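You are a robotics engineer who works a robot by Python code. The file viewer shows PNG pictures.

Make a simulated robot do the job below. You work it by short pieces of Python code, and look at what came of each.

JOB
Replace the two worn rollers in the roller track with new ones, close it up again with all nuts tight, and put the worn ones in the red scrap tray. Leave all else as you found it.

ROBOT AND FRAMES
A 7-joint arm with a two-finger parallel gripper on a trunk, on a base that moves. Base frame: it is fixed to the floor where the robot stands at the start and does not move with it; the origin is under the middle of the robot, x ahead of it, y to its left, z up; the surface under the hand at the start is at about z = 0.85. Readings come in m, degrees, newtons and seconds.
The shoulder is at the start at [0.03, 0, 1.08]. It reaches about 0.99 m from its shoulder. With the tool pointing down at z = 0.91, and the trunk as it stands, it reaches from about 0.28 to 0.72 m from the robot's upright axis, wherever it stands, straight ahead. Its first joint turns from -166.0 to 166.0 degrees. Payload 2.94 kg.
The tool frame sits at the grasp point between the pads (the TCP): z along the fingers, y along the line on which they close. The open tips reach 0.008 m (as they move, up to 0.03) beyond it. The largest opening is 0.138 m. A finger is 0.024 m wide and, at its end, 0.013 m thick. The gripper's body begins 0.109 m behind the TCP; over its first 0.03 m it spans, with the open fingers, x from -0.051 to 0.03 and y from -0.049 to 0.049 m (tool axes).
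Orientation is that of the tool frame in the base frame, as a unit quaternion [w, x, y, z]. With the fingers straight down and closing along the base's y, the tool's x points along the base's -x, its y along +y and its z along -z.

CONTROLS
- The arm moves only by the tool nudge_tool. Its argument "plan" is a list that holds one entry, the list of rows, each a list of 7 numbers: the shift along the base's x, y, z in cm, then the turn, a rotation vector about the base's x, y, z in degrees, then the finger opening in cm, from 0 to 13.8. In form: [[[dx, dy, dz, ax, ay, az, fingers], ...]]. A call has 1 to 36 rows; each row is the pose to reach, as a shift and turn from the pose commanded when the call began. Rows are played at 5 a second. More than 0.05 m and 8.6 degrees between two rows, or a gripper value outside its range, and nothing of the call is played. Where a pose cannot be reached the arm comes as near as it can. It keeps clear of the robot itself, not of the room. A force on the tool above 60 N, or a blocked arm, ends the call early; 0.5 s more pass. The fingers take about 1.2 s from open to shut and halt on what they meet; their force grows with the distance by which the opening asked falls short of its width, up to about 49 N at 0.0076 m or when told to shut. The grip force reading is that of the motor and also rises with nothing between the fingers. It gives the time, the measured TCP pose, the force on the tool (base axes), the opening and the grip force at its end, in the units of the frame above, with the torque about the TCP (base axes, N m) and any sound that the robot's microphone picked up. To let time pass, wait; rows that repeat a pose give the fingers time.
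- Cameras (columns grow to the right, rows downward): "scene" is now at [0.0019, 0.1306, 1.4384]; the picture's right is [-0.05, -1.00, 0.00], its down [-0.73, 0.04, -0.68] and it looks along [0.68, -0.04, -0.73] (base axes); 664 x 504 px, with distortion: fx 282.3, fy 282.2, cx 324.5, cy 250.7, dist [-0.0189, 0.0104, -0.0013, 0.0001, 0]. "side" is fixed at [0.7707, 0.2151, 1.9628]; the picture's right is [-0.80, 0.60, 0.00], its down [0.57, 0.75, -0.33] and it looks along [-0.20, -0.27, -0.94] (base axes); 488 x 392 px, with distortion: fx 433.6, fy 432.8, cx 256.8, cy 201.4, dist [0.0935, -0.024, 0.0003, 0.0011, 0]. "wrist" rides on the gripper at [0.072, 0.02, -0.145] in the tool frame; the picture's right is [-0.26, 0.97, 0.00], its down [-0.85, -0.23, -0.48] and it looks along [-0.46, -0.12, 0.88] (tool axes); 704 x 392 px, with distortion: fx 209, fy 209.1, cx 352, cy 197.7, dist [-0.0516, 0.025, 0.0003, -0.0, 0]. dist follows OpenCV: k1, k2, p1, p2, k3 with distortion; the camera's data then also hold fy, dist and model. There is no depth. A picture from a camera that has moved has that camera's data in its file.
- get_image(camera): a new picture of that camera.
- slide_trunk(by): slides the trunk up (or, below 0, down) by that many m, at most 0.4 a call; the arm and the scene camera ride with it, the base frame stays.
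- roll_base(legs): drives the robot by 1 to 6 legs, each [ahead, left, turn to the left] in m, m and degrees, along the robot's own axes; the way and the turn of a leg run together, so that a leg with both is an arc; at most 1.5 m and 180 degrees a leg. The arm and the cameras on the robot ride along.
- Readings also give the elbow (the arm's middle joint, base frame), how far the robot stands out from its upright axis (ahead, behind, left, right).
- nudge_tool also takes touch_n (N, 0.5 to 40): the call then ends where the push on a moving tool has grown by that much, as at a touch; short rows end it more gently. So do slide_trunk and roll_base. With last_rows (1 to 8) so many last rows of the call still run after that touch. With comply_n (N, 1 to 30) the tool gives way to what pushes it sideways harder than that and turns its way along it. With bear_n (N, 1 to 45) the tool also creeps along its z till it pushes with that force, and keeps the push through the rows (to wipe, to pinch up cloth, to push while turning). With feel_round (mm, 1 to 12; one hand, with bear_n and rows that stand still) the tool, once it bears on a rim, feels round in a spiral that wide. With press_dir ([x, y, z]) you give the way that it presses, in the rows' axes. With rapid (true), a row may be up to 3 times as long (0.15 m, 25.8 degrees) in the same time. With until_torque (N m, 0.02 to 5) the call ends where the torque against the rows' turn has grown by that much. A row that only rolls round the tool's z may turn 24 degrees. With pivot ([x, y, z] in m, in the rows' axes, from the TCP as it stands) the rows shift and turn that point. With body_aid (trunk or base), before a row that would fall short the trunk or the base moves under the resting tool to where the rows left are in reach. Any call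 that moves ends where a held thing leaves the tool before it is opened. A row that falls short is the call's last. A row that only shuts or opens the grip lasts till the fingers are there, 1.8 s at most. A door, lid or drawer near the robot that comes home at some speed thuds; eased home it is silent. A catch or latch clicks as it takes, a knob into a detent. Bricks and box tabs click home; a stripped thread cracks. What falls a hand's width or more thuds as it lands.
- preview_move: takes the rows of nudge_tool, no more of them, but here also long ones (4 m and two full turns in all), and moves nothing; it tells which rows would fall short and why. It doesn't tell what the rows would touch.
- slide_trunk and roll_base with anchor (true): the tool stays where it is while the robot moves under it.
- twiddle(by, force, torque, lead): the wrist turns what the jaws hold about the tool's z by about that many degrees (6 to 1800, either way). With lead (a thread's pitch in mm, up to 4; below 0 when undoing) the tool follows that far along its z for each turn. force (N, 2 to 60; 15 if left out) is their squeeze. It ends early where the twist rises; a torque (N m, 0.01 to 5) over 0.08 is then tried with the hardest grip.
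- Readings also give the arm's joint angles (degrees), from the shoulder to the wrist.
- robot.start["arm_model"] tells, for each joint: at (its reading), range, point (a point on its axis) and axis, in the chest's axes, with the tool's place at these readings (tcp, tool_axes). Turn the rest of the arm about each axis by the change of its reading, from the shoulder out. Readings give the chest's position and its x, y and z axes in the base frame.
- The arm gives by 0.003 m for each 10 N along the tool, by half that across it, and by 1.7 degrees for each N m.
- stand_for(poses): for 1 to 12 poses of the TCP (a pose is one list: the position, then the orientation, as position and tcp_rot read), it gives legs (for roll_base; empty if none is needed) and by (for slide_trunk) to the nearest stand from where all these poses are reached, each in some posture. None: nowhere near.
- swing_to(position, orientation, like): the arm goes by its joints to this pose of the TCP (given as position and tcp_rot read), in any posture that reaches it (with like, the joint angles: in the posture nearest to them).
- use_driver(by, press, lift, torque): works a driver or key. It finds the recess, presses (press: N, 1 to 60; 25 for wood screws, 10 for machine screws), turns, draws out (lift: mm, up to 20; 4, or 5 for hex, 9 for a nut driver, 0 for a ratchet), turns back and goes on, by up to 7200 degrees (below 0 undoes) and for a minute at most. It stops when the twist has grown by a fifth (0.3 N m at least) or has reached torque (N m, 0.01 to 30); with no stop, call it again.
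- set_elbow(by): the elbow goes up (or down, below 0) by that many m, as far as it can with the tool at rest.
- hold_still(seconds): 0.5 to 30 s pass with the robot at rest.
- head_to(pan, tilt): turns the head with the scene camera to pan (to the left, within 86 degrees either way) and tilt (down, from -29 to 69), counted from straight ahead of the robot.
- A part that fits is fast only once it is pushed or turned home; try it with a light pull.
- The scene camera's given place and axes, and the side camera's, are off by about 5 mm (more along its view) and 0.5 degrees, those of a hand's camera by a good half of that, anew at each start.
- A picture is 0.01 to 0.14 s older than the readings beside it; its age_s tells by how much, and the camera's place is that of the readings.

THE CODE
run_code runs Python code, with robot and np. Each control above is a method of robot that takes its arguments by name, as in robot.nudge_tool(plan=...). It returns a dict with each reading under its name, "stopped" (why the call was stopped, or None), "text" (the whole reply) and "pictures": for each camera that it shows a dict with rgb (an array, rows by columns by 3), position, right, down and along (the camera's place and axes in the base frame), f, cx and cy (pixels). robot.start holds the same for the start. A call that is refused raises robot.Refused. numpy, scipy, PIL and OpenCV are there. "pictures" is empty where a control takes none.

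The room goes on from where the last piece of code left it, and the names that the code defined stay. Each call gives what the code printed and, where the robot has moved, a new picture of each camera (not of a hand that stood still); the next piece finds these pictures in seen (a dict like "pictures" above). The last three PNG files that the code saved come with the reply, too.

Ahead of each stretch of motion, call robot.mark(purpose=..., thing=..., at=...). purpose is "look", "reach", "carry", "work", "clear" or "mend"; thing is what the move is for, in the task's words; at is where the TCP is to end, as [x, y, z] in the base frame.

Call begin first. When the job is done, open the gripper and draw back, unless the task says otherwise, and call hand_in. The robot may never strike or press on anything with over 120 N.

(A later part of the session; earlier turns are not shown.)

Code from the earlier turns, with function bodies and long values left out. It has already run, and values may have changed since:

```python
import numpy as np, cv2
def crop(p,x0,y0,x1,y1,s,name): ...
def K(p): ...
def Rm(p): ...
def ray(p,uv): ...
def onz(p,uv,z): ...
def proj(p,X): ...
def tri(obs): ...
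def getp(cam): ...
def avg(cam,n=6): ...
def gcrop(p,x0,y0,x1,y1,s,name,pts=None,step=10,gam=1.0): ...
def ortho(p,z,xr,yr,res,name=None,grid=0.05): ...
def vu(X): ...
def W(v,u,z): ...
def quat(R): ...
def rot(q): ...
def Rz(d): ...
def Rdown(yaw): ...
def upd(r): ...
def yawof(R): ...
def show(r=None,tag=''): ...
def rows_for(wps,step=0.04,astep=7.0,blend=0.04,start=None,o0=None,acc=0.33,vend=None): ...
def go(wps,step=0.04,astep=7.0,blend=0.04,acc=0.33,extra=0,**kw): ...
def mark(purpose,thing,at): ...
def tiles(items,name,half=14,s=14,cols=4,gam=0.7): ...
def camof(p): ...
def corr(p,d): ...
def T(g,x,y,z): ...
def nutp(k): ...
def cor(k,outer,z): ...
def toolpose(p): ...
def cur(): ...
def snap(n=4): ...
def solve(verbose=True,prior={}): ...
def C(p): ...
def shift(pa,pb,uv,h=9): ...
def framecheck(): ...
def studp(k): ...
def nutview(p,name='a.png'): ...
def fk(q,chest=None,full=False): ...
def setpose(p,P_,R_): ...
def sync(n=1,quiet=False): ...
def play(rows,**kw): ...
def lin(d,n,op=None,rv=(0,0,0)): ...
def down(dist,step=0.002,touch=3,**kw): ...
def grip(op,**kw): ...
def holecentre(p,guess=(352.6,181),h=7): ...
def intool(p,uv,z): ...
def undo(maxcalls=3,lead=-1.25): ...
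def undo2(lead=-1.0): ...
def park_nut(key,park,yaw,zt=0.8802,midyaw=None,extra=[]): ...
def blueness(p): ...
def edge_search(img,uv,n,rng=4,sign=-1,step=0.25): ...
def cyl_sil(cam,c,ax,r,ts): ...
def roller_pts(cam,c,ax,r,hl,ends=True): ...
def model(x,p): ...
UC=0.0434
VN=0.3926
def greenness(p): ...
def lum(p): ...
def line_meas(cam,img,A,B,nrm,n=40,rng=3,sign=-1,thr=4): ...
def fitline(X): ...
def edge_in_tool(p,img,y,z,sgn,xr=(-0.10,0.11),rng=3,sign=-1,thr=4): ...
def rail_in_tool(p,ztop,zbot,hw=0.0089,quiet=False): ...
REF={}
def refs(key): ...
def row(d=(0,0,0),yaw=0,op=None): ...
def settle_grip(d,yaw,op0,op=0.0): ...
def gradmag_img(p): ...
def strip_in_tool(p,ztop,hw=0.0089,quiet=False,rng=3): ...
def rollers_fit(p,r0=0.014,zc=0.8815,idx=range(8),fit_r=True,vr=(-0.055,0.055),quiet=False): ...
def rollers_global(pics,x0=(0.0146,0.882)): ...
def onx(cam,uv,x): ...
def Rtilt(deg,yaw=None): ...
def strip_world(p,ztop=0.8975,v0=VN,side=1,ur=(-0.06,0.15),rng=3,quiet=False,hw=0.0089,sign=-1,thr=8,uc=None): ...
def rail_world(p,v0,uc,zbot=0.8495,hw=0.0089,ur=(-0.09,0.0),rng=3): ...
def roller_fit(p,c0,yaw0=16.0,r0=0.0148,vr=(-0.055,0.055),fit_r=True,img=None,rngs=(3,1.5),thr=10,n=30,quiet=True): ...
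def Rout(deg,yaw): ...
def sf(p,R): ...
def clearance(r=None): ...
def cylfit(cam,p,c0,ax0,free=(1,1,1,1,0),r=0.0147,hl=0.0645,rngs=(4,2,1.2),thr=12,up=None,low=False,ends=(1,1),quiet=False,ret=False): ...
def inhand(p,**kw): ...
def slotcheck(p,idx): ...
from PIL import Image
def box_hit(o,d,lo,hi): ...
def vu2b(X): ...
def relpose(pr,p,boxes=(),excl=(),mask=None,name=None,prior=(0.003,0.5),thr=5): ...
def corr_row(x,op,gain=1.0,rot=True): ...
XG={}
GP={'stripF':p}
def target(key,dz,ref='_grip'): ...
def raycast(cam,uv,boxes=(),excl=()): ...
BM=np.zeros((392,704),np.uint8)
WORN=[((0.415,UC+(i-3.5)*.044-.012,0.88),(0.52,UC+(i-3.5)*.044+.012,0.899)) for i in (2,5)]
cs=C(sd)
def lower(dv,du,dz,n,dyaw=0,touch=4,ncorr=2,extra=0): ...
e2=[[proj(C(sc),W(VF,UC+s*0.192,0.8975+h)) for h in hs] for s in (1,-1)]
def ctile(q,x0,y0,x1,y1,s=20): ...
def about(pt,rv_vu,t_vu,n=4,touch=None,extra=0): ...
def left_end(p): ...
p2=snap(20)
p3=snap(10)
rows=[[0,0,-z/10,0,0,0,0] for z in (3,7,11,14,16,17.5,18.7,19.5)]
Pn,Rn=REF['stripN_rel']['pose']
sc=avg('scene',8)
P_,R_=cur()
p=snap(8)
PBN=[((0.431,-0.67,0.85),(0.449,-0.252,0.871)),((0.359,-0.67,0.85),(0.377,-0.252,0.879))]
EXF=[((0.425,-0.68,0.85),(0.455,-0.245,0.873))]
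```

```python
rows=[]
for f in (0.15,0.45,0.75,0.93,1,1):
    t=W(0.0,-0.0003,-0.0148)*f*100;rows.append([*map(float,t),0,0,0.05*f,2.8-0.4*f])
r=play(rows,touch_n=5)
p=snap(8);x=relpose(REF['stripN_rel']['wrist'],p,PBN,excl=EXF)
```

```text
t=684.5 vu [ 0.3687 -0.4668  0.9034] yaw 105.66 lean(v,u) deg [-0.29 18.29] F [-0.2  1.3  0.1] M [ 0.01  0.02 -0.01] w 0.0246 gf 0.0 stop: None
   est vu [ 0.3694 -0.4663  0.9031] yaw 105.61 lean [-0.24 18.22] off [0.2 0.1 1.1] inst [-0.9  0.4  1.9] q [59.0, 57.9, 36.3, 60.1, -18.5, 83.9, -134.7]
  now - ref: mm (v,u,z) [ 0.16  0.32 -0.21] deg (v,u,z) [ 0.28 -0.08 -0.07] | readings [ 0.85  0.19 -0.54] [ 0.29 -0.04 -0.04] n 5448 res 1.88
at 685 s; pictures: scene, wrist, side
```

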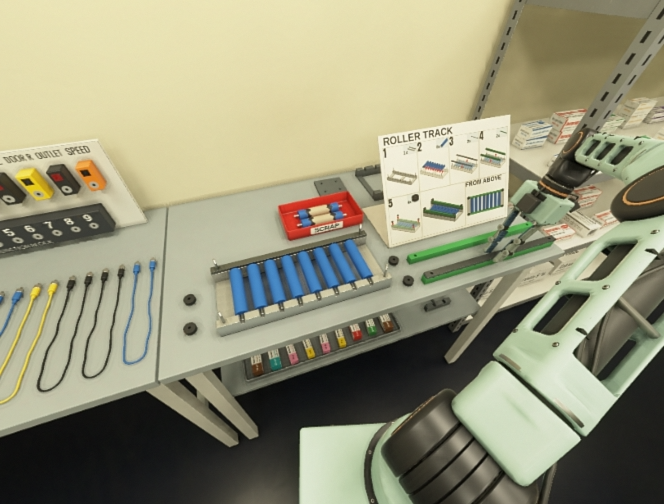

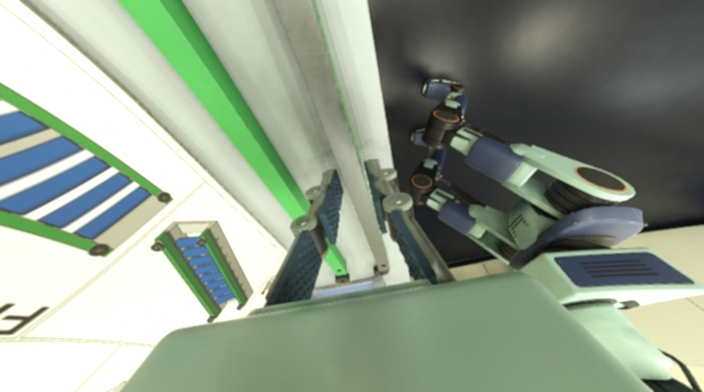

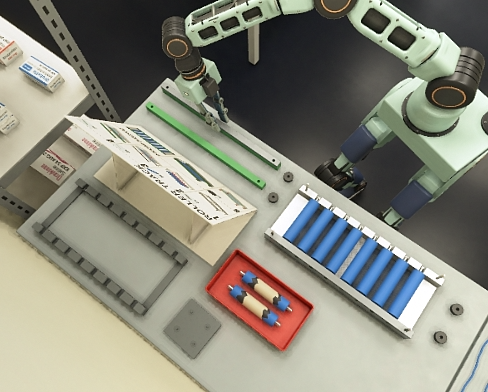

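```python
r=play([[0,0,0,0,0,0,0]]*3)
p=snap(8);XG['stripN']=relpose(REF['stripN_park']['wrist'],p,PBN,excl=EXF);GP['stripN']=p
print(shift(REF['stripN_park']['wrist'],p,(383,266),h=4))
Ph,Rh=target('stripN',0.049)
mark('carry','near strip',target('stripN',0)[0])
P_,R_=cur()
r=go([(P_+[0,0,0.025],R_)],step=0.008,extra=2)
p=snap(6);s=shift(GP['stripN'],p,(383,266),h=3);print(s)
fz=[l for l in r['text'].split('\n') if 'mean' in l];fz=eval(fz[0].split(':')[1])[2]
if s is not None and np.abs(s[0]).max()<0.8 and -2.3<fz<-0.6:
    P_,R_=cur()
    r=go([(W(0.369,-0.457,0.995),R_),(W(0.392,0.035,0.995),Rh),(Ph,Rh)],step=0.035,blend=[0.04,0.02],acc=0.25)
    p=snap(10)
    EXN=[((0.53,-0.18,0.85),(0.558,0.26,0.92))]
    xh=relpose(REF['stripN_hover']['wrist'],p,excl=WORN+EXN,mask=BM==0,name='a.png')
    xg=relpose(REF['stripN_grip']['wrist'],REF['stripN_hover']['wrist'],excl=EXN,mask=BM==0)
    xd=relpose(REF['stripN_grip']['wrist'],p,excl=WORN+EXN,mask=BM==0)
    Image.fromarray(np.hstack([ctile(q,374,252,397,282) for q in (REF['stripN_hover']['wrist'],GP['stripN'],p)])).save('b.png')
```

```text
t=685.7 vu [ 0.3685 -0.4667  0.9032] yaw 105.64 lean(v,u) deg [-0.43 17.92] F [0.6 0.8 0.6] M [-0.03 -0.    0.02] w 0.0182 gf 48.3 stop: None
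   est vu [ 0.3689 -0.4666  0.9032] yaw 105.53 lean [-0.31 17.92] off [0.1 0.2 1.3] inst [-0.1  0.5  1.9] q [59.0, 57.7, 36.2, 60.4, -18.6, 83.6, -134.6]
   > mean force: [-0.23, 0.26, 0.41]
  now - ref: mm (v,u,z) [-0.06  0.53 -0.6 ] deg (v,u,z) [ 0.01  0.04 -0.07] | readings [ 0.04 -0.07 -0.22] [ 0.03  0.08 -0.08] n 5437 res 2.15
(array([0.12, 0.  ], dtype=float32), 0.994)
 t=687.7 vu [ 0.3684 -0.4671  0.927 ] yaw 105.47 lean(v,u) deg [-0.4  17.93] F [ 0.4  0.4 -1.9] M [ 0.   -0.03 -0.02] w 0.0182 gf 49.2 stop: None
   est vu [ 0.369 -0.467  0.929] yaw 105.58 lean [-0.35 17.86] off [-0.3  0.2  0.8] inst [-1.6  0.4 -0.6] q [58.8, 56.1, 36.6, 58.8, -18.0, 86.5, -134.6]
   > mean force: [-0.26, 0.01, -1.17]
(array([ 0.04, -0.  ], dtype=float32), 0.998)
 t=692.2 vu [0.3906 0.04   0.9681] yaw 105.84 lean(v,u) deg [-0.27 18.05] F [-0.9  0.2 -2.1] M [-0.02 -0.    0.02] w 0.0182 gf 49.2 stop: None
   est vu [0.391  0.0409 0.9691] yaw 105.94 lean [-0.26 18.07] off [-0.4  0.1  0.9] inst [-0.5 -0.2  1.1] q [45.3, 14.4, 61.4, 123.7, 7.5, 50.0, -95.5]
  now - ref: mm (v,u,z) [-1.2   1.23 -4.42] deg (v,u,z) [ 0.23  0.05 -0.14] | readings [-1.34  0.8  -5.4 ] [ 0.15  0.02 -0.14] n 2690 res 2.61
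  now - ref: mm (v,u,z) [ 0.22  0.3  51.83] deg (v,u,z) [ 0.02 -0.01  0.04] | readings [ 0.48  0.15 53.05] [0.02 0.02 0.01] n 2421 res 4.61
  now - ref: mm (v,u,z) [-0.95  0.82 47.58] deg (v,u,z) [ 0.26  0.04 -0.03] | readings [-0.87  0.94 47.65] [ 0.18  0.04 -0.12] n 2086 res 5.38
at 692 s; pictures: scene, wrist, side, a.png, b.png
```

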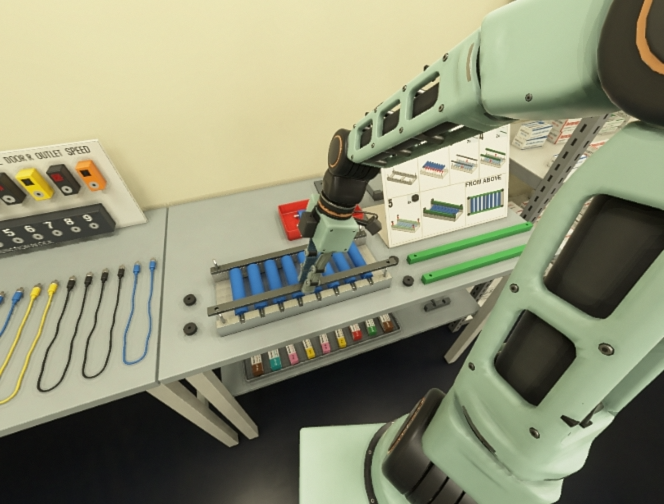

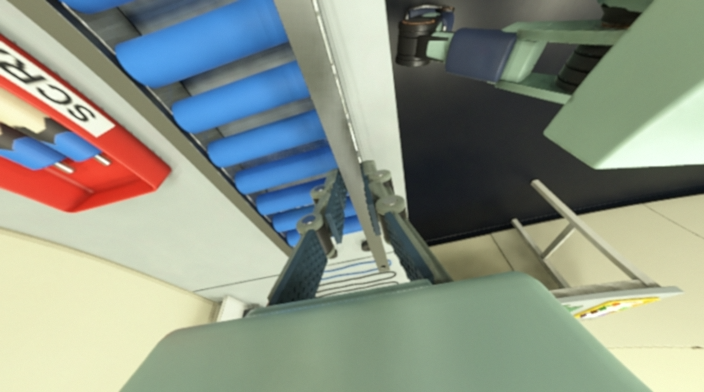

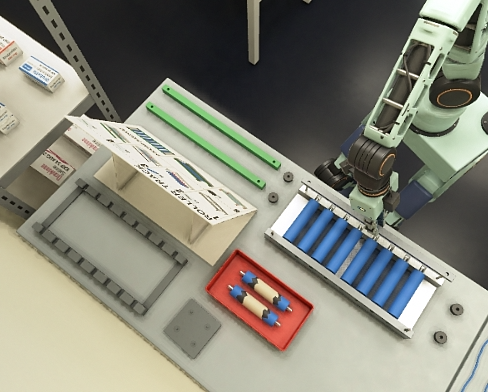

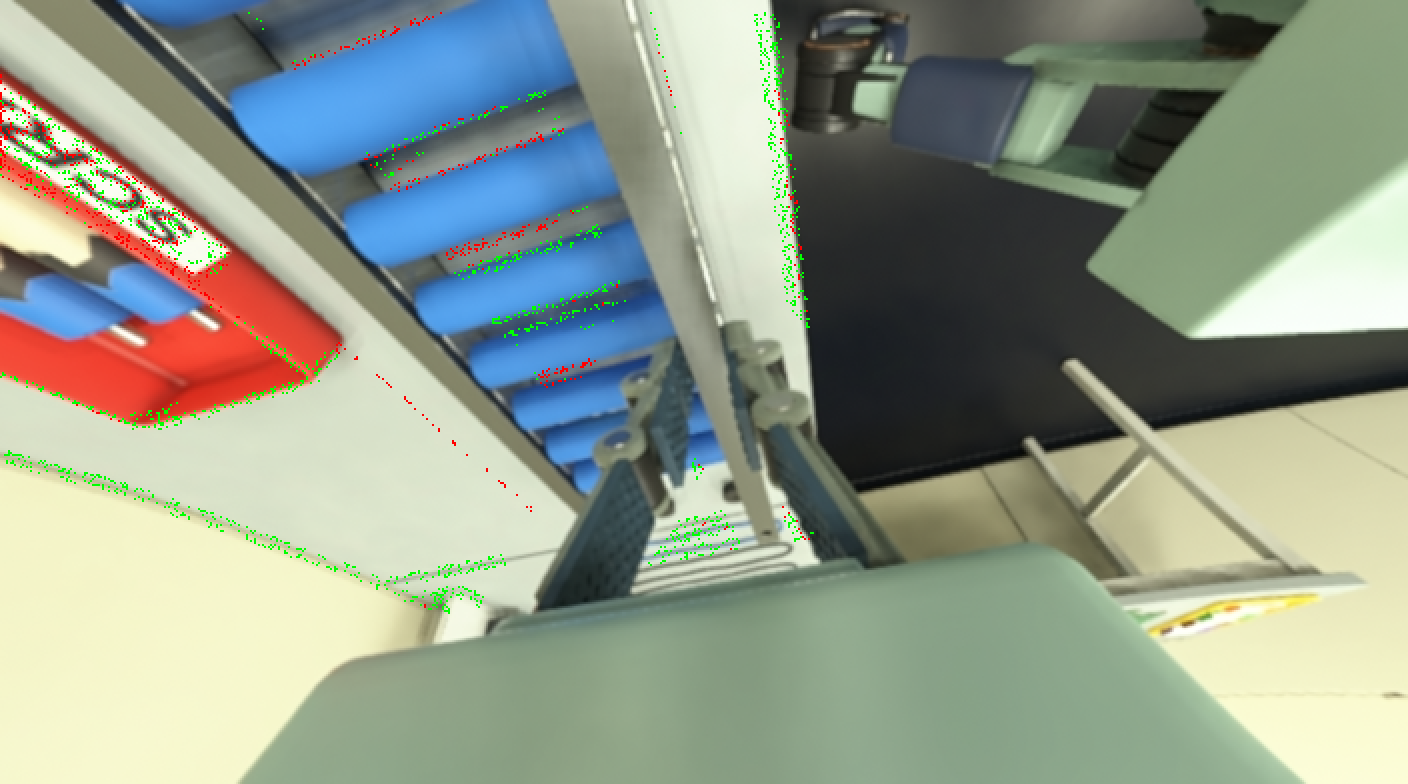

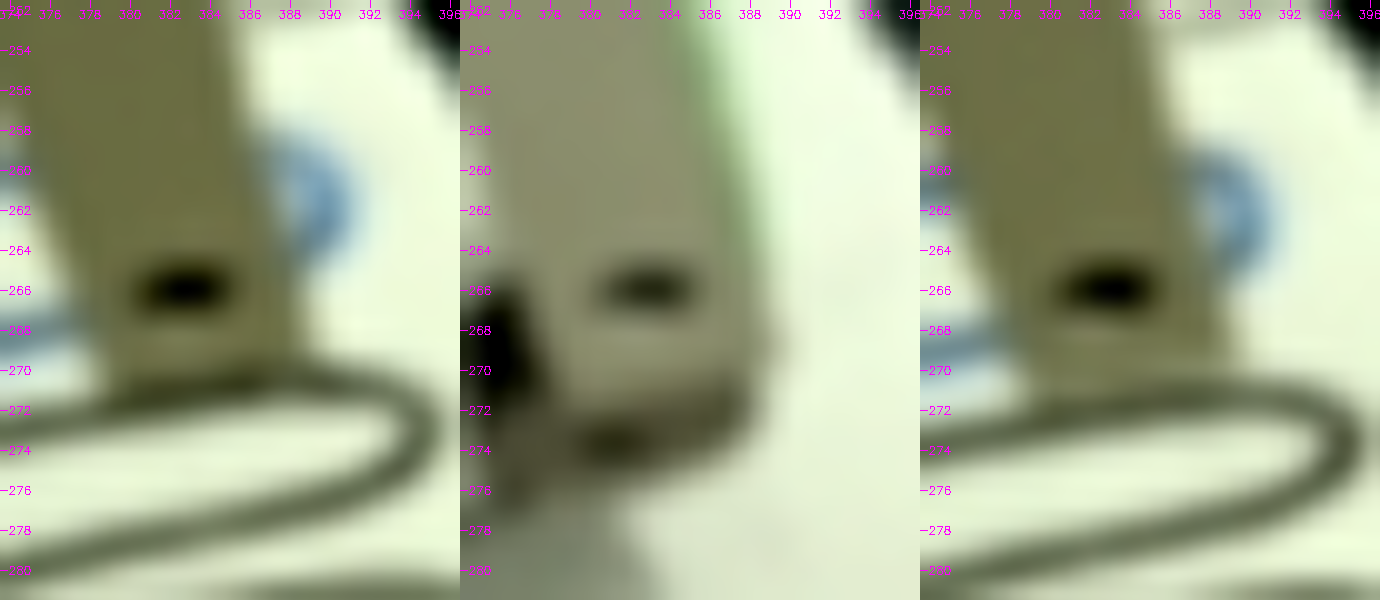

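```python
print('in hand',shift(REF['stripN_hover']['wrist'],p,(383,266),h=2))
r=lower(0.0010,-0.0006,0.016,8,ncorr=2,extra=1)
p=snap(20);xd=relpose(REF['stripN_grip']['wrist'],p,excl=WORN+EXN,mask=BM==0);xh=relpose(REF['stripN_hover']['wrist'],p,excl=WORN+EXN,mask=BM==0)
sd=avg('side',8);sc=avg('scene',8)
hs=[0,0.007,0.014,0.021,0.028,0.035]
e=[[proj(cs,W(VN,UC+s*0.192,0.8975+h)) for h in hs] for s in (1,-1)];e2=[[proj(C(sc),W(VN,UC+s*0.192,0.8975+h)) for h in hs] for s in (1,-1)]
tiles([(sd,e[0][4],e[0]),(sd,e[1][4],e[1]),(sc,e2[0][4],e2[0]),(sc,e2[1][4],e2[1])],'c.png',half=12,s=14,cols=4)
Image.fromarray(np.hstack([ctile(q,374,254,397,284) for q in (REF['stripN_grip']['wrist'],GP['stripN'],p)])).save('b.png')
print(np.arange(374,395));print(p['rgb'][259:274,374:395].mean(2).round().astype(int))
```

```text
in hand (array([ 0.29, -0.03], dtype=float32), 0.994)
 t=694.2 vu [0.3928 0.0401 0.9522] yaw 105.99 lean(v,u) deg [-0.37 18.13] F [-0.  -0.5 -1.5] M [-0.01 -0.01  0.  ] w 0.0182 gf 49.1 stop: None
   est vu [0.3924 0.0404 0.9532] yaw 105.97 lean [-0.31 18.12] off [-0.3  0.2  0.9] inst [-0.1  0.5  1. ] q [43.1, 17.0, 59.6, 124.5, 5.2, 47.3, -94.1]
  now - ref: mm (v,u,z) [ 0.65 -0.14 31.44] deg (v,u,z) [0.19 0.02 0.04] | readings [ 0.56  0.45 31.7 ] [ 0.24  0.08 -0.08] n 2086 res 4.22
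  now - ref: mm (v,u,z) [  0.48   0.04 -20.63] deg (v,u,z) [ 0.17  0.04 -0.04] | readings [  0.08   0.31 -21.35] [ 0.21  0.06 -0.09] n 2690 res 4.07
[374 375 376 377 378 379 380 381 382 383 384 385 386 387 388 389 390 391 392 393 394]
[[176 142 131 131 132 132 132 132 133 133 132 134 148 173 191 194 191 188 187 191 200]
 [191 153 133 131 132 132 132 132 133 133 133 132 137 156 183 201 207 210 213 218 222]
 [191 156 134 131 131 131 132 132 132 133 133 132 134 150 189 218 225 225 226 228 228]
 [176 155 136 131 131 132 132 132 132 132 133 132 131 146 188 221 228 227 227 228 227]
 [184 173 149 133 130 131 131 131 131 131 131 131 129 141 181 215 226 226 226 226 227]
 [213 201 167 138 131 131 130 131 135 141 141 133 129 137 169 203 219 222 224 225 225]
 [222 213 182 148 133 128 126 132 152 176 176 150 130 131 150 176 197 209 217 221 223]
 [207 201 180 151 134 126 119 131 166 208 211 169 134 129 137 154 171 185 202 215 220]
 [164 164 159 147 134 126 121 135 169 213 217 173 136 129 137 156 170 173 185 205 217]
 [149 158 166 163 144 129 128 140 163 193 195 161 134 129 137 163 184 178 175 198 216]
 [191 196 202 195 162 135 129 134 145 160 161 146 138 138 145 166 185 173 166 193 216]
 [217 219 220 212 181 147 134 136 140 146 150 156 162 168 170 173 173 157 162 196 218]
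 [221 222 222 219 200 171 159 164 170 174 176 179 182 184 177 160 148 152 178 208 221]
 [220 221 222 222 214 198 189 190 192 191 185 175 164 159 154 145 152 177 204 219 222]
 [218 216 214 213 207 197 189 179 167 162 159 155 150 153 162 173 190 207 218 222 222]]
at 694 s; pictures: scene, wrist, side, c.png, b.png
```

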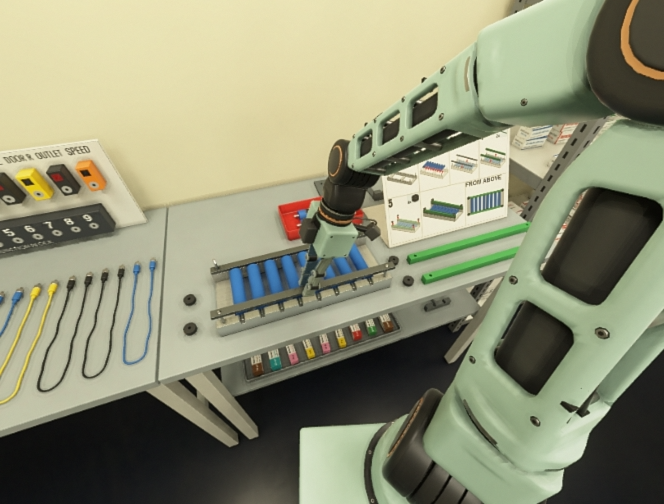

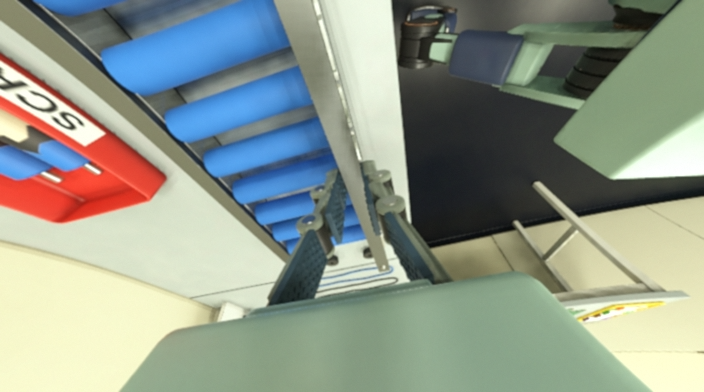

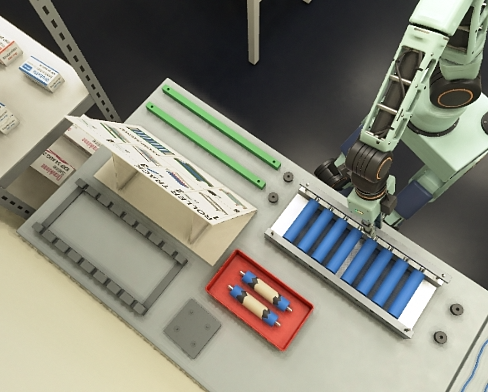

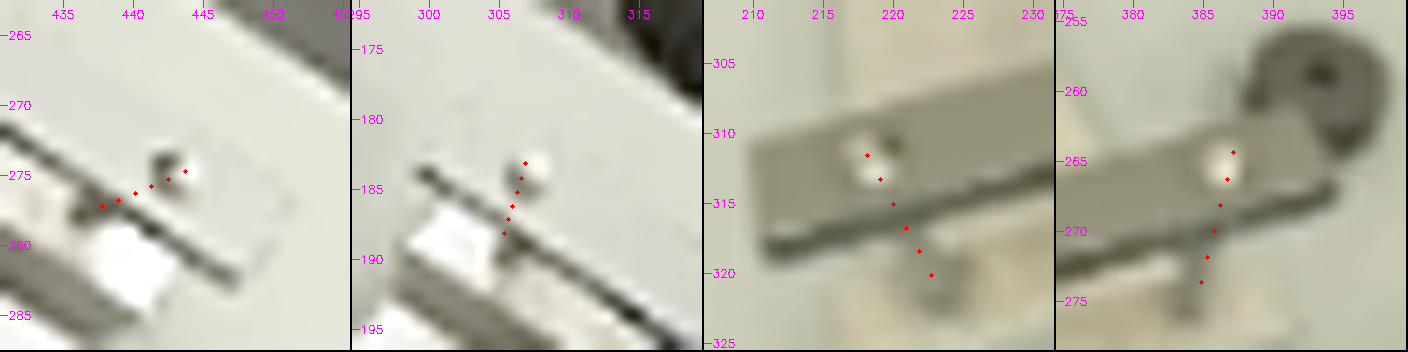

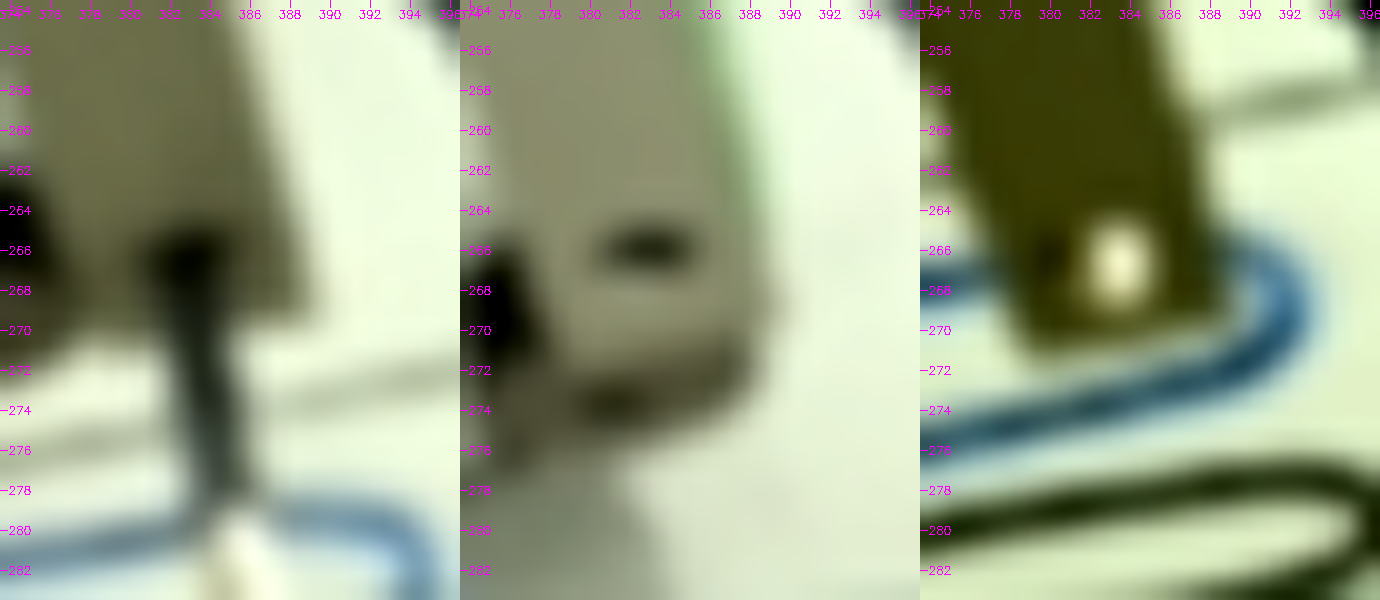

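```python
r=lower(-0.0003,0.0004,0.011,7,dyaw=-0.06,ncorr=2,touch=3)
p=snap(10);xd=relpose(REF['stripN_grip']['wrist'],p,excl=WORN+EXN,mask=BM==0)
sc=avg('scene',8)
tiles([(sc,e2[0][4],e2[0]),(sc,e2[1][4],e2[1])],'c.png',half=12,s=14,cols=2)
Image.fromarray(np.hstack([ctile(q,374,254,397,284) for q in (GP['stripN'],p)])).save('b.png')
```

```text
t=696.0 vu [0.3926 0.0392 0.9411] yaw 105.84 lean(v,u) deg [-0.27 18.05] F [ 0.3 -0.1 -1.5] M [-0.   -0.01 -0.01] w 0.0182 gf 48.5 stop: None
   est vu [0.3923 0.0402 0.942 ] yaw 105.86 lean [-0.28 18.08] off [-0.4  0.1  0.8] inst [-0.8 -0.2  0.5] q [41.7, 18.5, 58.4, 125.2, 3.8, 45.4, -93.2]
  now - ref: mm (v,u,z) [ 0.1   0.39 20.35] deg (v,u,z) [0.22 0.05 0.  ] | readings [ 0.45  0.3  20.51] [ 0.19  0.08 -0.19] n 2086 res 3.88
at 696 s; pictures: scene, wrist, side, c.png, b.png
```

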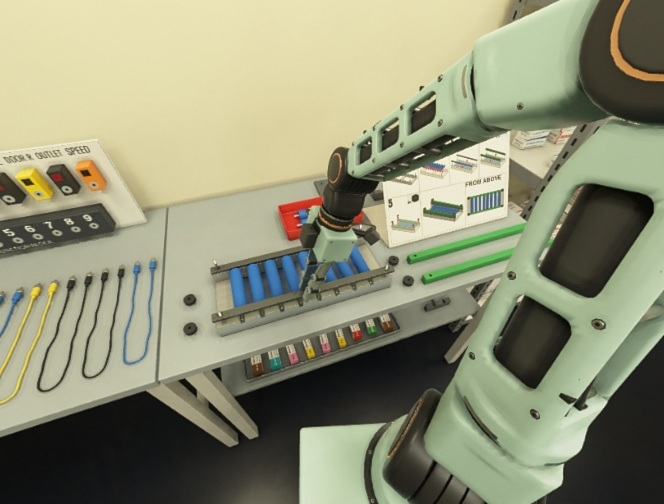

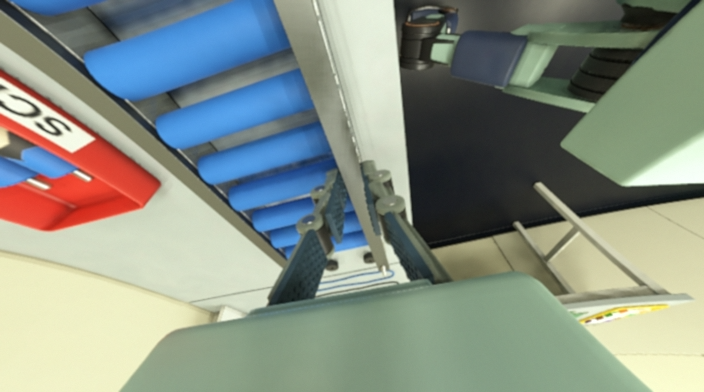

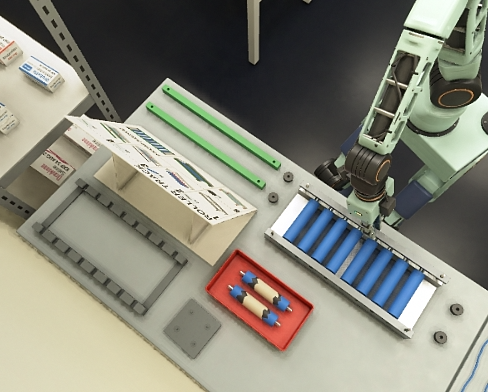

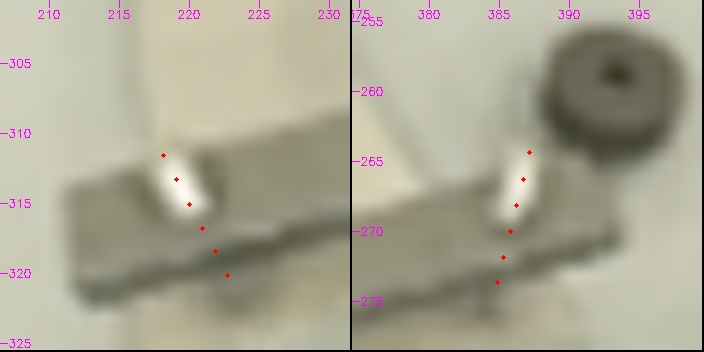

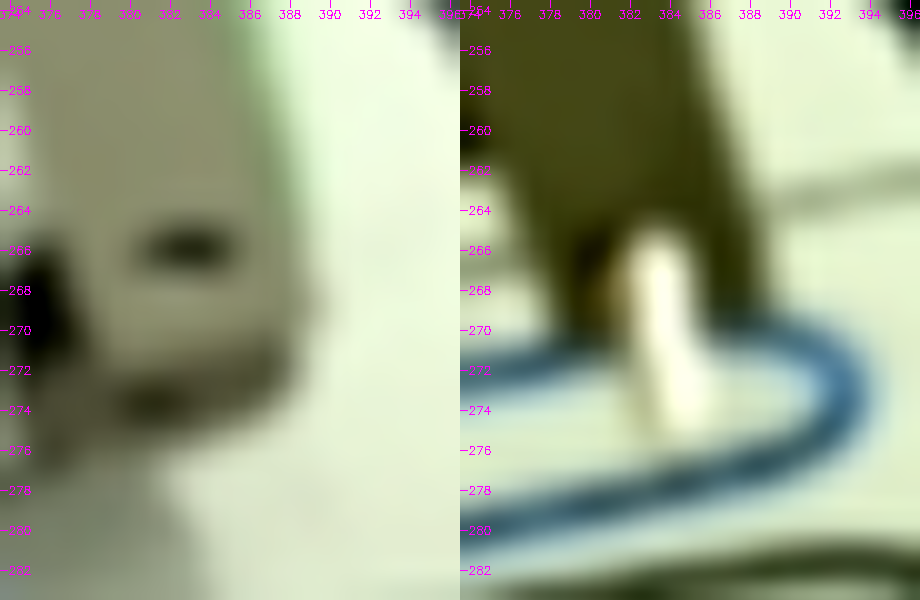

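```python
rows=[[0,0,-z/10,0,0,0,0] for z in (3,7,11,15,18,19.5,20.7,21.7)]
r=play(rows,touch_n=4)
p=snap(8);xd=relpose(REF['stripN_grip']['wrist'],p,excl=WORN+EXN,mask=BM==0)
sc=avg('scene',8)
tiles([(sc,e2[0][2],e2[0]),(sc,e2[1][2],e2[1])],'c.png',half=14,s=14,cols=2)
im=np.vstack([np.hstack([REF['railF_park']['wrist']['rgb'],REF['railF_rel']['wrist']['rgb']]),np.hstack([REF['railF_grip']['wrist']['rgb'],REF['railF_hover']['wrist']['rgb']]),np.hstack([REF['railN_grip']['wrist']['rgb'],REF['railN_hover']['wrist']['rgb']])])
Image.fromarray(im).save('b.png')
```

```text
t=697.8 vu [0.3923 0.0415 0.9218] yaw 105.82 lean(v,u) deg [-0.36 17.99] F [-0.7 -0.1 -0.3] M [-0.02 -0.04  0.04] w 0.0182 gf 49.1 stop: None
   est vu [0.3926 0.0408 0.9218] yaw 105.86 lean [-0.25 17.99] off [-0.4  0.1  0.8] inst [-0.4  0.2  0.9] q [39.0, 21.3, 56.0, 126.3, 1.2, 41.9, -91.6]
  now - ref: mm (v,u,z) [ 0.44  0.52 -0.04] deg (v,u,z) [ 0.13  0.02 -0.02] | readings [0.7  0.87 0.27] [ 0.1   0.05 -0.2 ] n 2086 res 2.30
at 698 s; pictures: scene, wrist, side, c.png, b.png
```

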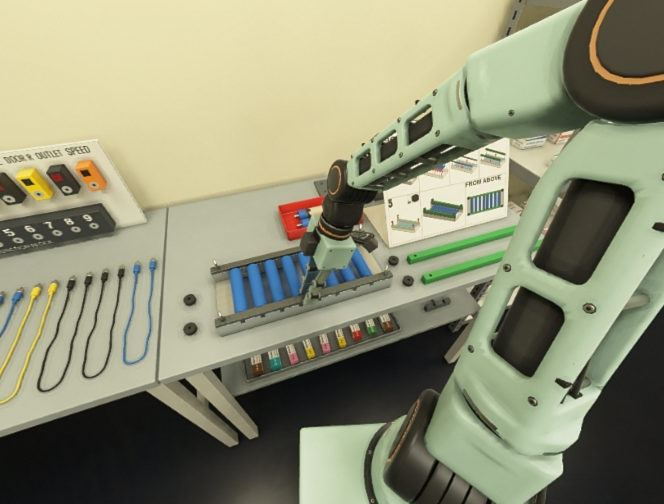

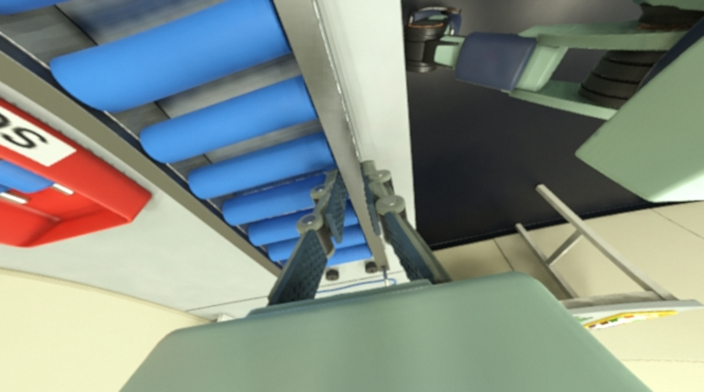

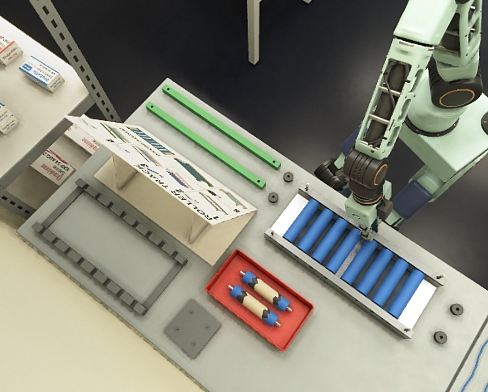

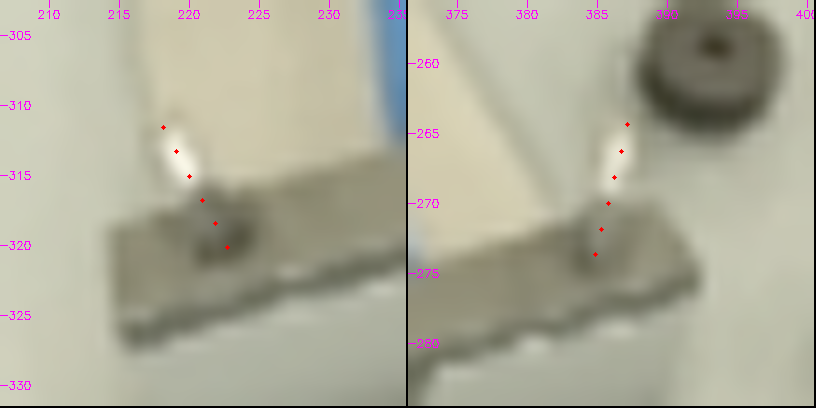

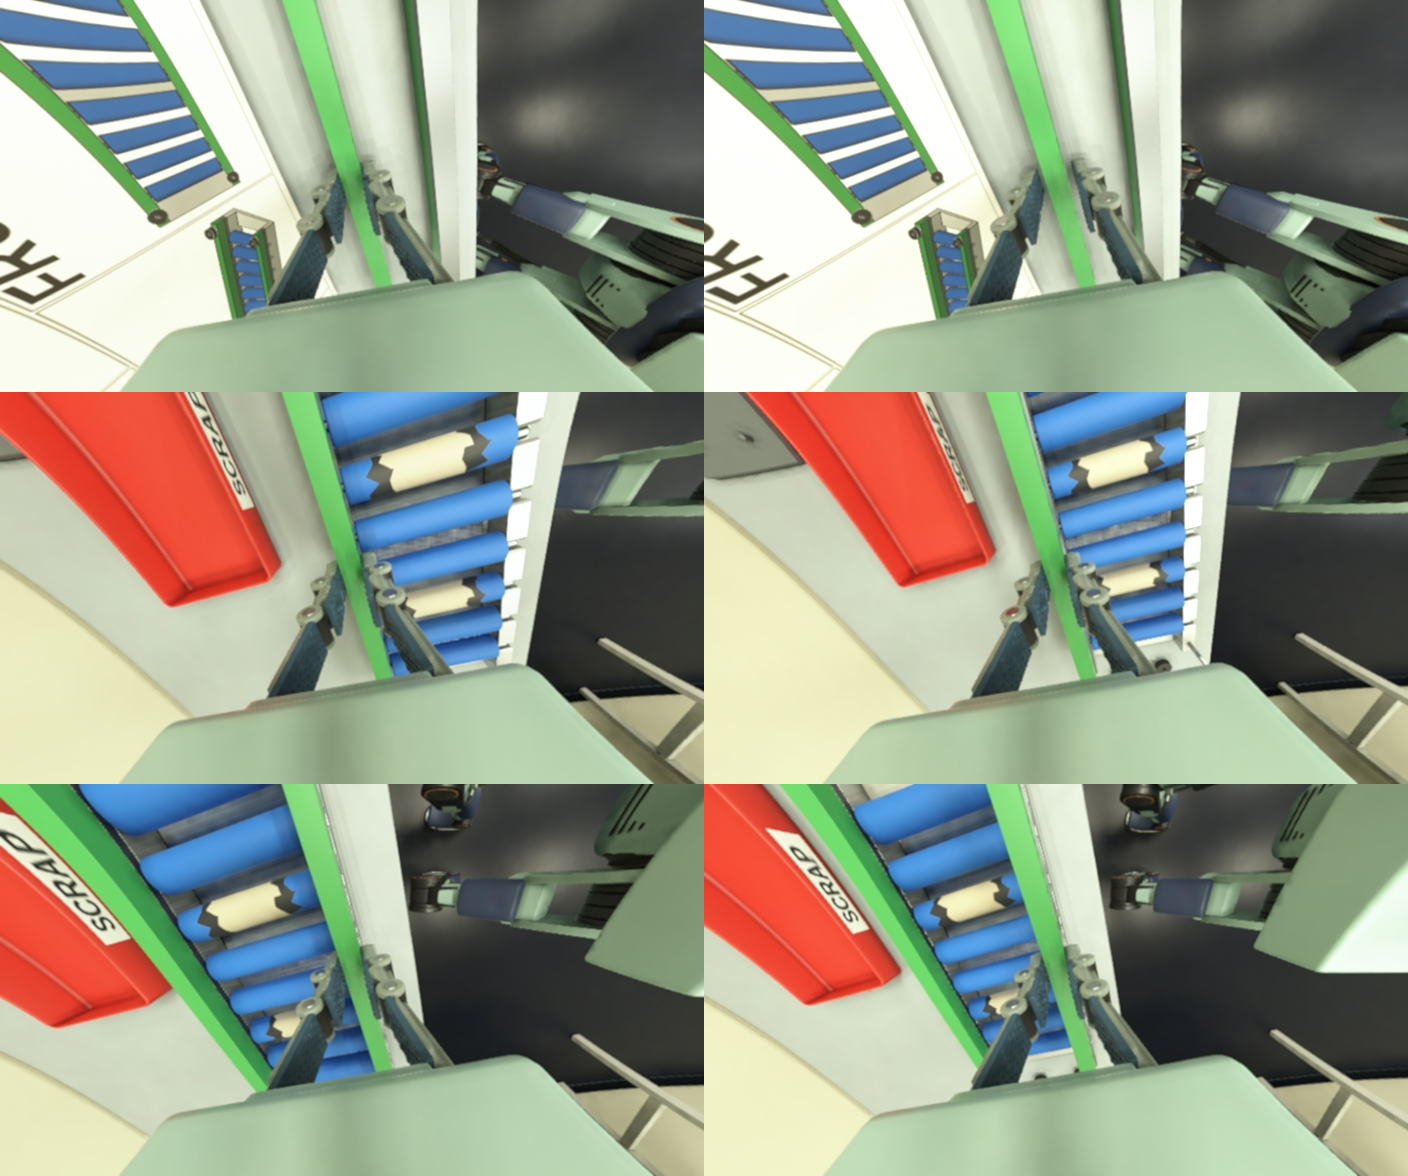

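```python
mark('clear','near strip',cur()[0]+[0,0,0.06])
r=play([[0,0,0.05,0,0,0,2.4]])
Pn,Rn=REF['railF_rel']['pose']
P_,R_=cur()
r=go([(P_+[0,0,0.016],R_)],step=0.008)
mark('reach','far rail',Pn)
P_,R_=cur()
r=go([(P_+[0,0,0.045],R_),(W(0.42,-0.20,0.985),Rtilt(8,105.7),3.0),(Pn+[0,0,0.075],Rn,3.0),(Pn+[0,0,0.024],Rn,3.0)],blend=0.04)
p=snap(8)
PBR=[((0.431,-0.67,0.85),(0.449,-0.252,0.871))]
EXR=[((0.354,-0.68,0.85),(0.382,-0.245,0.882))]
x=relpose(REF['railF_rel']['wrist'],p,PBR,excl=EXR,name='a.png')
```

```text
t=698.6 vu [0.3923 0.041  0.9217] yaw 105.95 lean(v,u) deg [-0.2  18.12] F [-0.4 -0.6  3.3] M [ 0.08 -0.05  0.03] w 0.0241 gf 0.1 stop: None
   est vu [0.3922 0.0402 0.9216] yaw 105.96 lean [-0.15 18.06] off [-0.3  0.2  0.9] inst [-0.1  0.4  1.1] q [39.2, 21.3, 56.1, 126.4, 1.2, 41.8, -91.8]
 t=699.9 vu [0.3916 0.0411 0.9369] yaw 105.94 lean(v,u) deg [-0.22 17.97] F [-0.2  1.3 -0.6] M [0.01 0.01 0.04] w 0.0241 gf 0.0 stop: None
   est vu [0.3923 0.0404 0.9368] yaw 105.95 lean [-0.17 17.93] off [-0.6  0.4  1. ] inst [-1.3  0.9  1.2] q [41.0, 19.1, 57.8, 125.6, 3.1, 44.3, -92.8]
 t=704.0 vu [ 0.4403 -0.461   0.9055] yaw 106.10 lean(v,u) deg [-0.25 -0.05] F [ 0.6  0.6 -0.1] M [ 0.01 -0.01  0.  ] w 0.0294 gf 0.0 stop: None
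   est vu [ 0.4394 -0.4604  0.9065] yaw 105.99 lean [-0.26  0.03] off [-0.5  0.3  0.6] inst [-0.1 -0.2 -0.4] q [50.4, 51.1, 34.3, 69.6, -28.4, 67.7, -121.4]
  now - ref: mm (v,u,z) [-0.42  0.71 24.04] deg (v,u,z) [0.31 0.19 0.25] | readings [-0.64  0.57 24.34] [0.18 0.29 0.31] n 6704 res 4.14
at 704 s; pictures: scene, wrist, side, a.png
```

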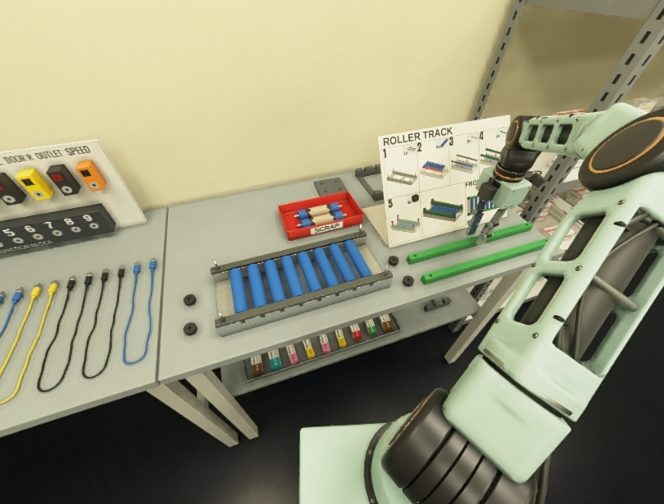

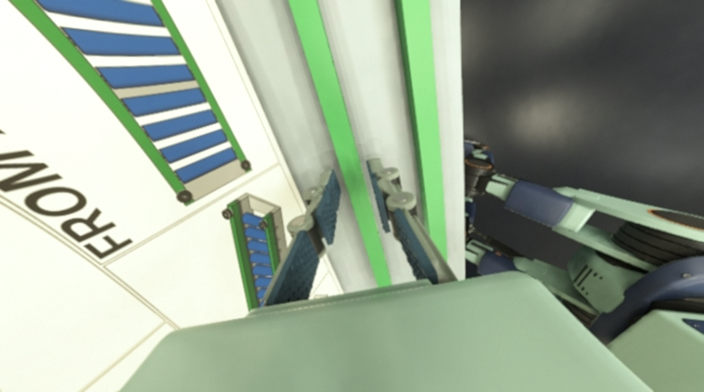

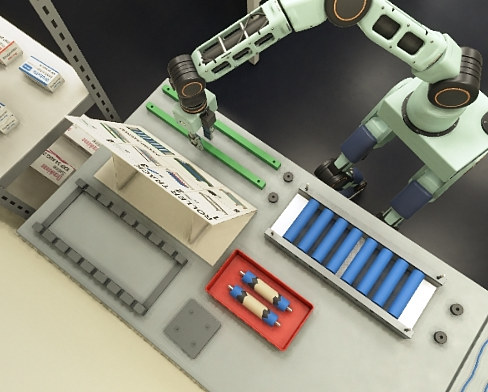

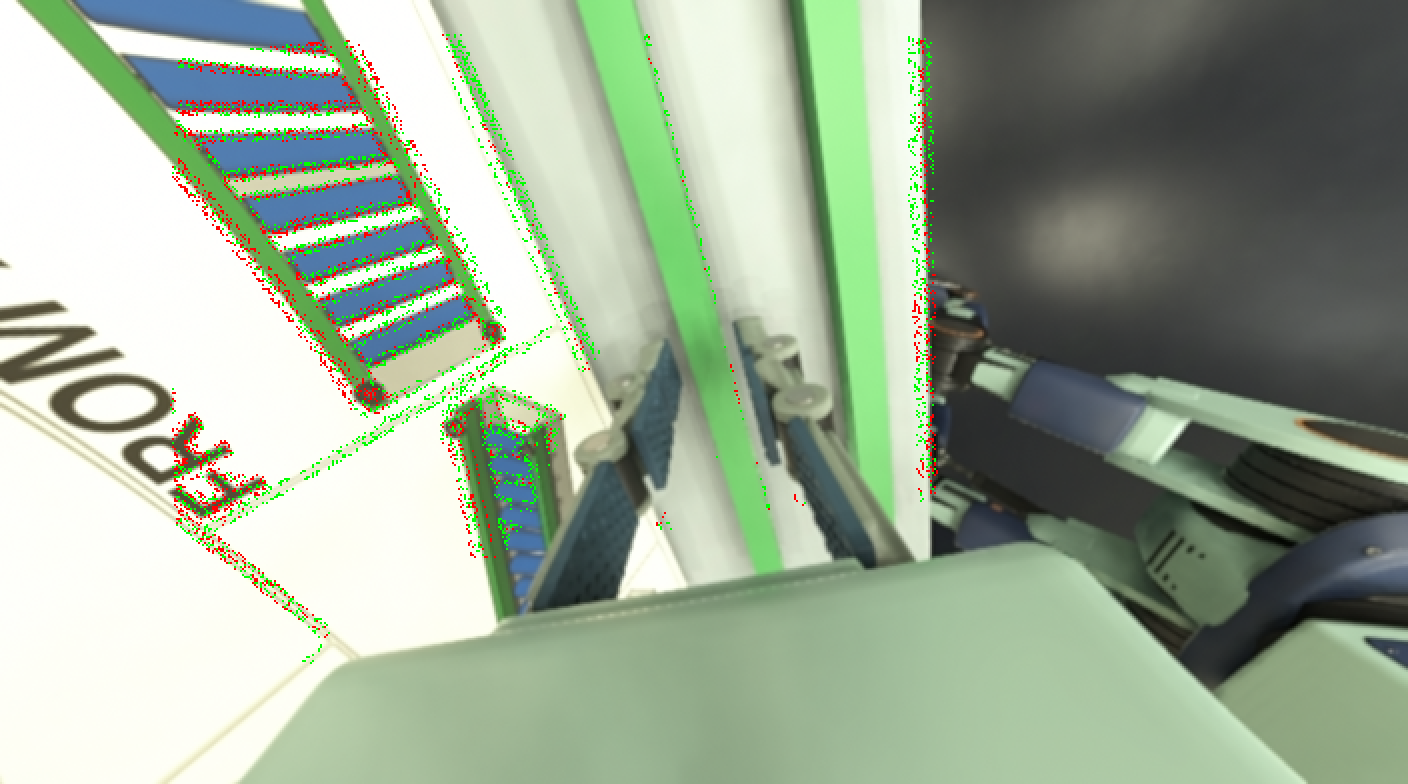

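```python
sd=avg('side',10)
for key,ref,v,uc in (('F','stripF_hover',0.440,-0.4611),('N','stripN_hover',0.3677,-0.4621)):
    print(key,[shift(REF[ref]['side'],sd,proj(cs,W(v+s*0.0008,uc+s*0.195,0.871)),h=6) for s in (1,-1)])
print('bg',shift(REF['stripF_hover']['side'],sd,(288,177),h=6))
rows=[]
for f in (0.1,0.3,0.55,0.78,0.93,1,1):
    g_=min(1,f*2);t=W(0.0004*g_,-0.0006*g_,-0.0238*f)*100;w=W(-0.2,-0.15,-0.25)*g_;rows.append([*map(float,t),*map(float,w),3.0-0.5*f])
r=play(rows,touch_n=5)
p=snap(8);x=relpose(REF['railF_rel']['wrist'],p,PBR,excl=EXR)
rail_in_tool(p,0.0117,0.0334);rail_in_tool(REF['railF_rel']['wrist'],0.0117,0.0334);rail_in_tool(REF['railF_park']['wrist'],0.0117,0.0334);rail_in_tool(REF['railF_grip']['wrist'],0.0117,0.0334);rail_in_tool(REF['railF_hover']['wrist'],0.0117,0.0334)
```

```text
F [(array([0.01, 0.01], dtype=float32), 0.997), (array([-0.01, -0.02], dtype=float32), 1.0)]
N [(array([ 0.01, -0.02], dtype=float32), 0.997), (array([-0.42,  0.15], dtype=float32), 0.732)]
bg (array([-0.05, -0.04], dtype=float32), 0.998)
 t=705.7 vu [ 0.4401 -0.4611  0.8827] yaw 105.53 lean(v,u) deg [0. 0.] F [ 0.2 -0.7 -0.4] M [ 0.03 -0.01 -0.01] w 0.0255 gf 0.0 stop: None
   est vu [ 0.4401 -0.4614  0.8833] yaw 105.57 lean [ 0.12 -0.09] off [-0.4  0.4  0.5] inst [-0.1  1.   0.2] q [50.3, 52.5, 33.5, 70.9, -29.0, 64.6, -120.6]
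  now - ref: mm (v,u,z) [-0.29 -0.04  0.04] deg (v,u,z) [ 0.14 -0.05 -0.14] | readings [ 0.09 -0.45  1.11] [ 0.07 -0.09 -0.11] n 6704 res 0.72
rail in tool: y0 -0.60 mm, width 17.18, skew -0.19 deg (-0.20/-0.19), n 60 60, res 0.07 0.12
rail in tool: y0 -0.30 mm, width 17.30, skew -0.04 deg (-0.03/-0.05), n 60 60, res 0.05 0.09
rail in tool: y0 -0.36 mm, width 17.15, skew -0.05 deg (-0.07/-0.04), n 60 47, res 0.05 0.13
rail in tool: y0 -0.31 mm, width 17.24, skew -0.17 deg (-0.19/-0.16), n 60 46, res 0.07 0.18
rail in tool: y0 -0.39 mm, width 17.06, skew -0.09 deg (-0.17/-0.02), n 60 48, res 0.06 0.16
at 706 s; pictures: scene, wrist, side
```

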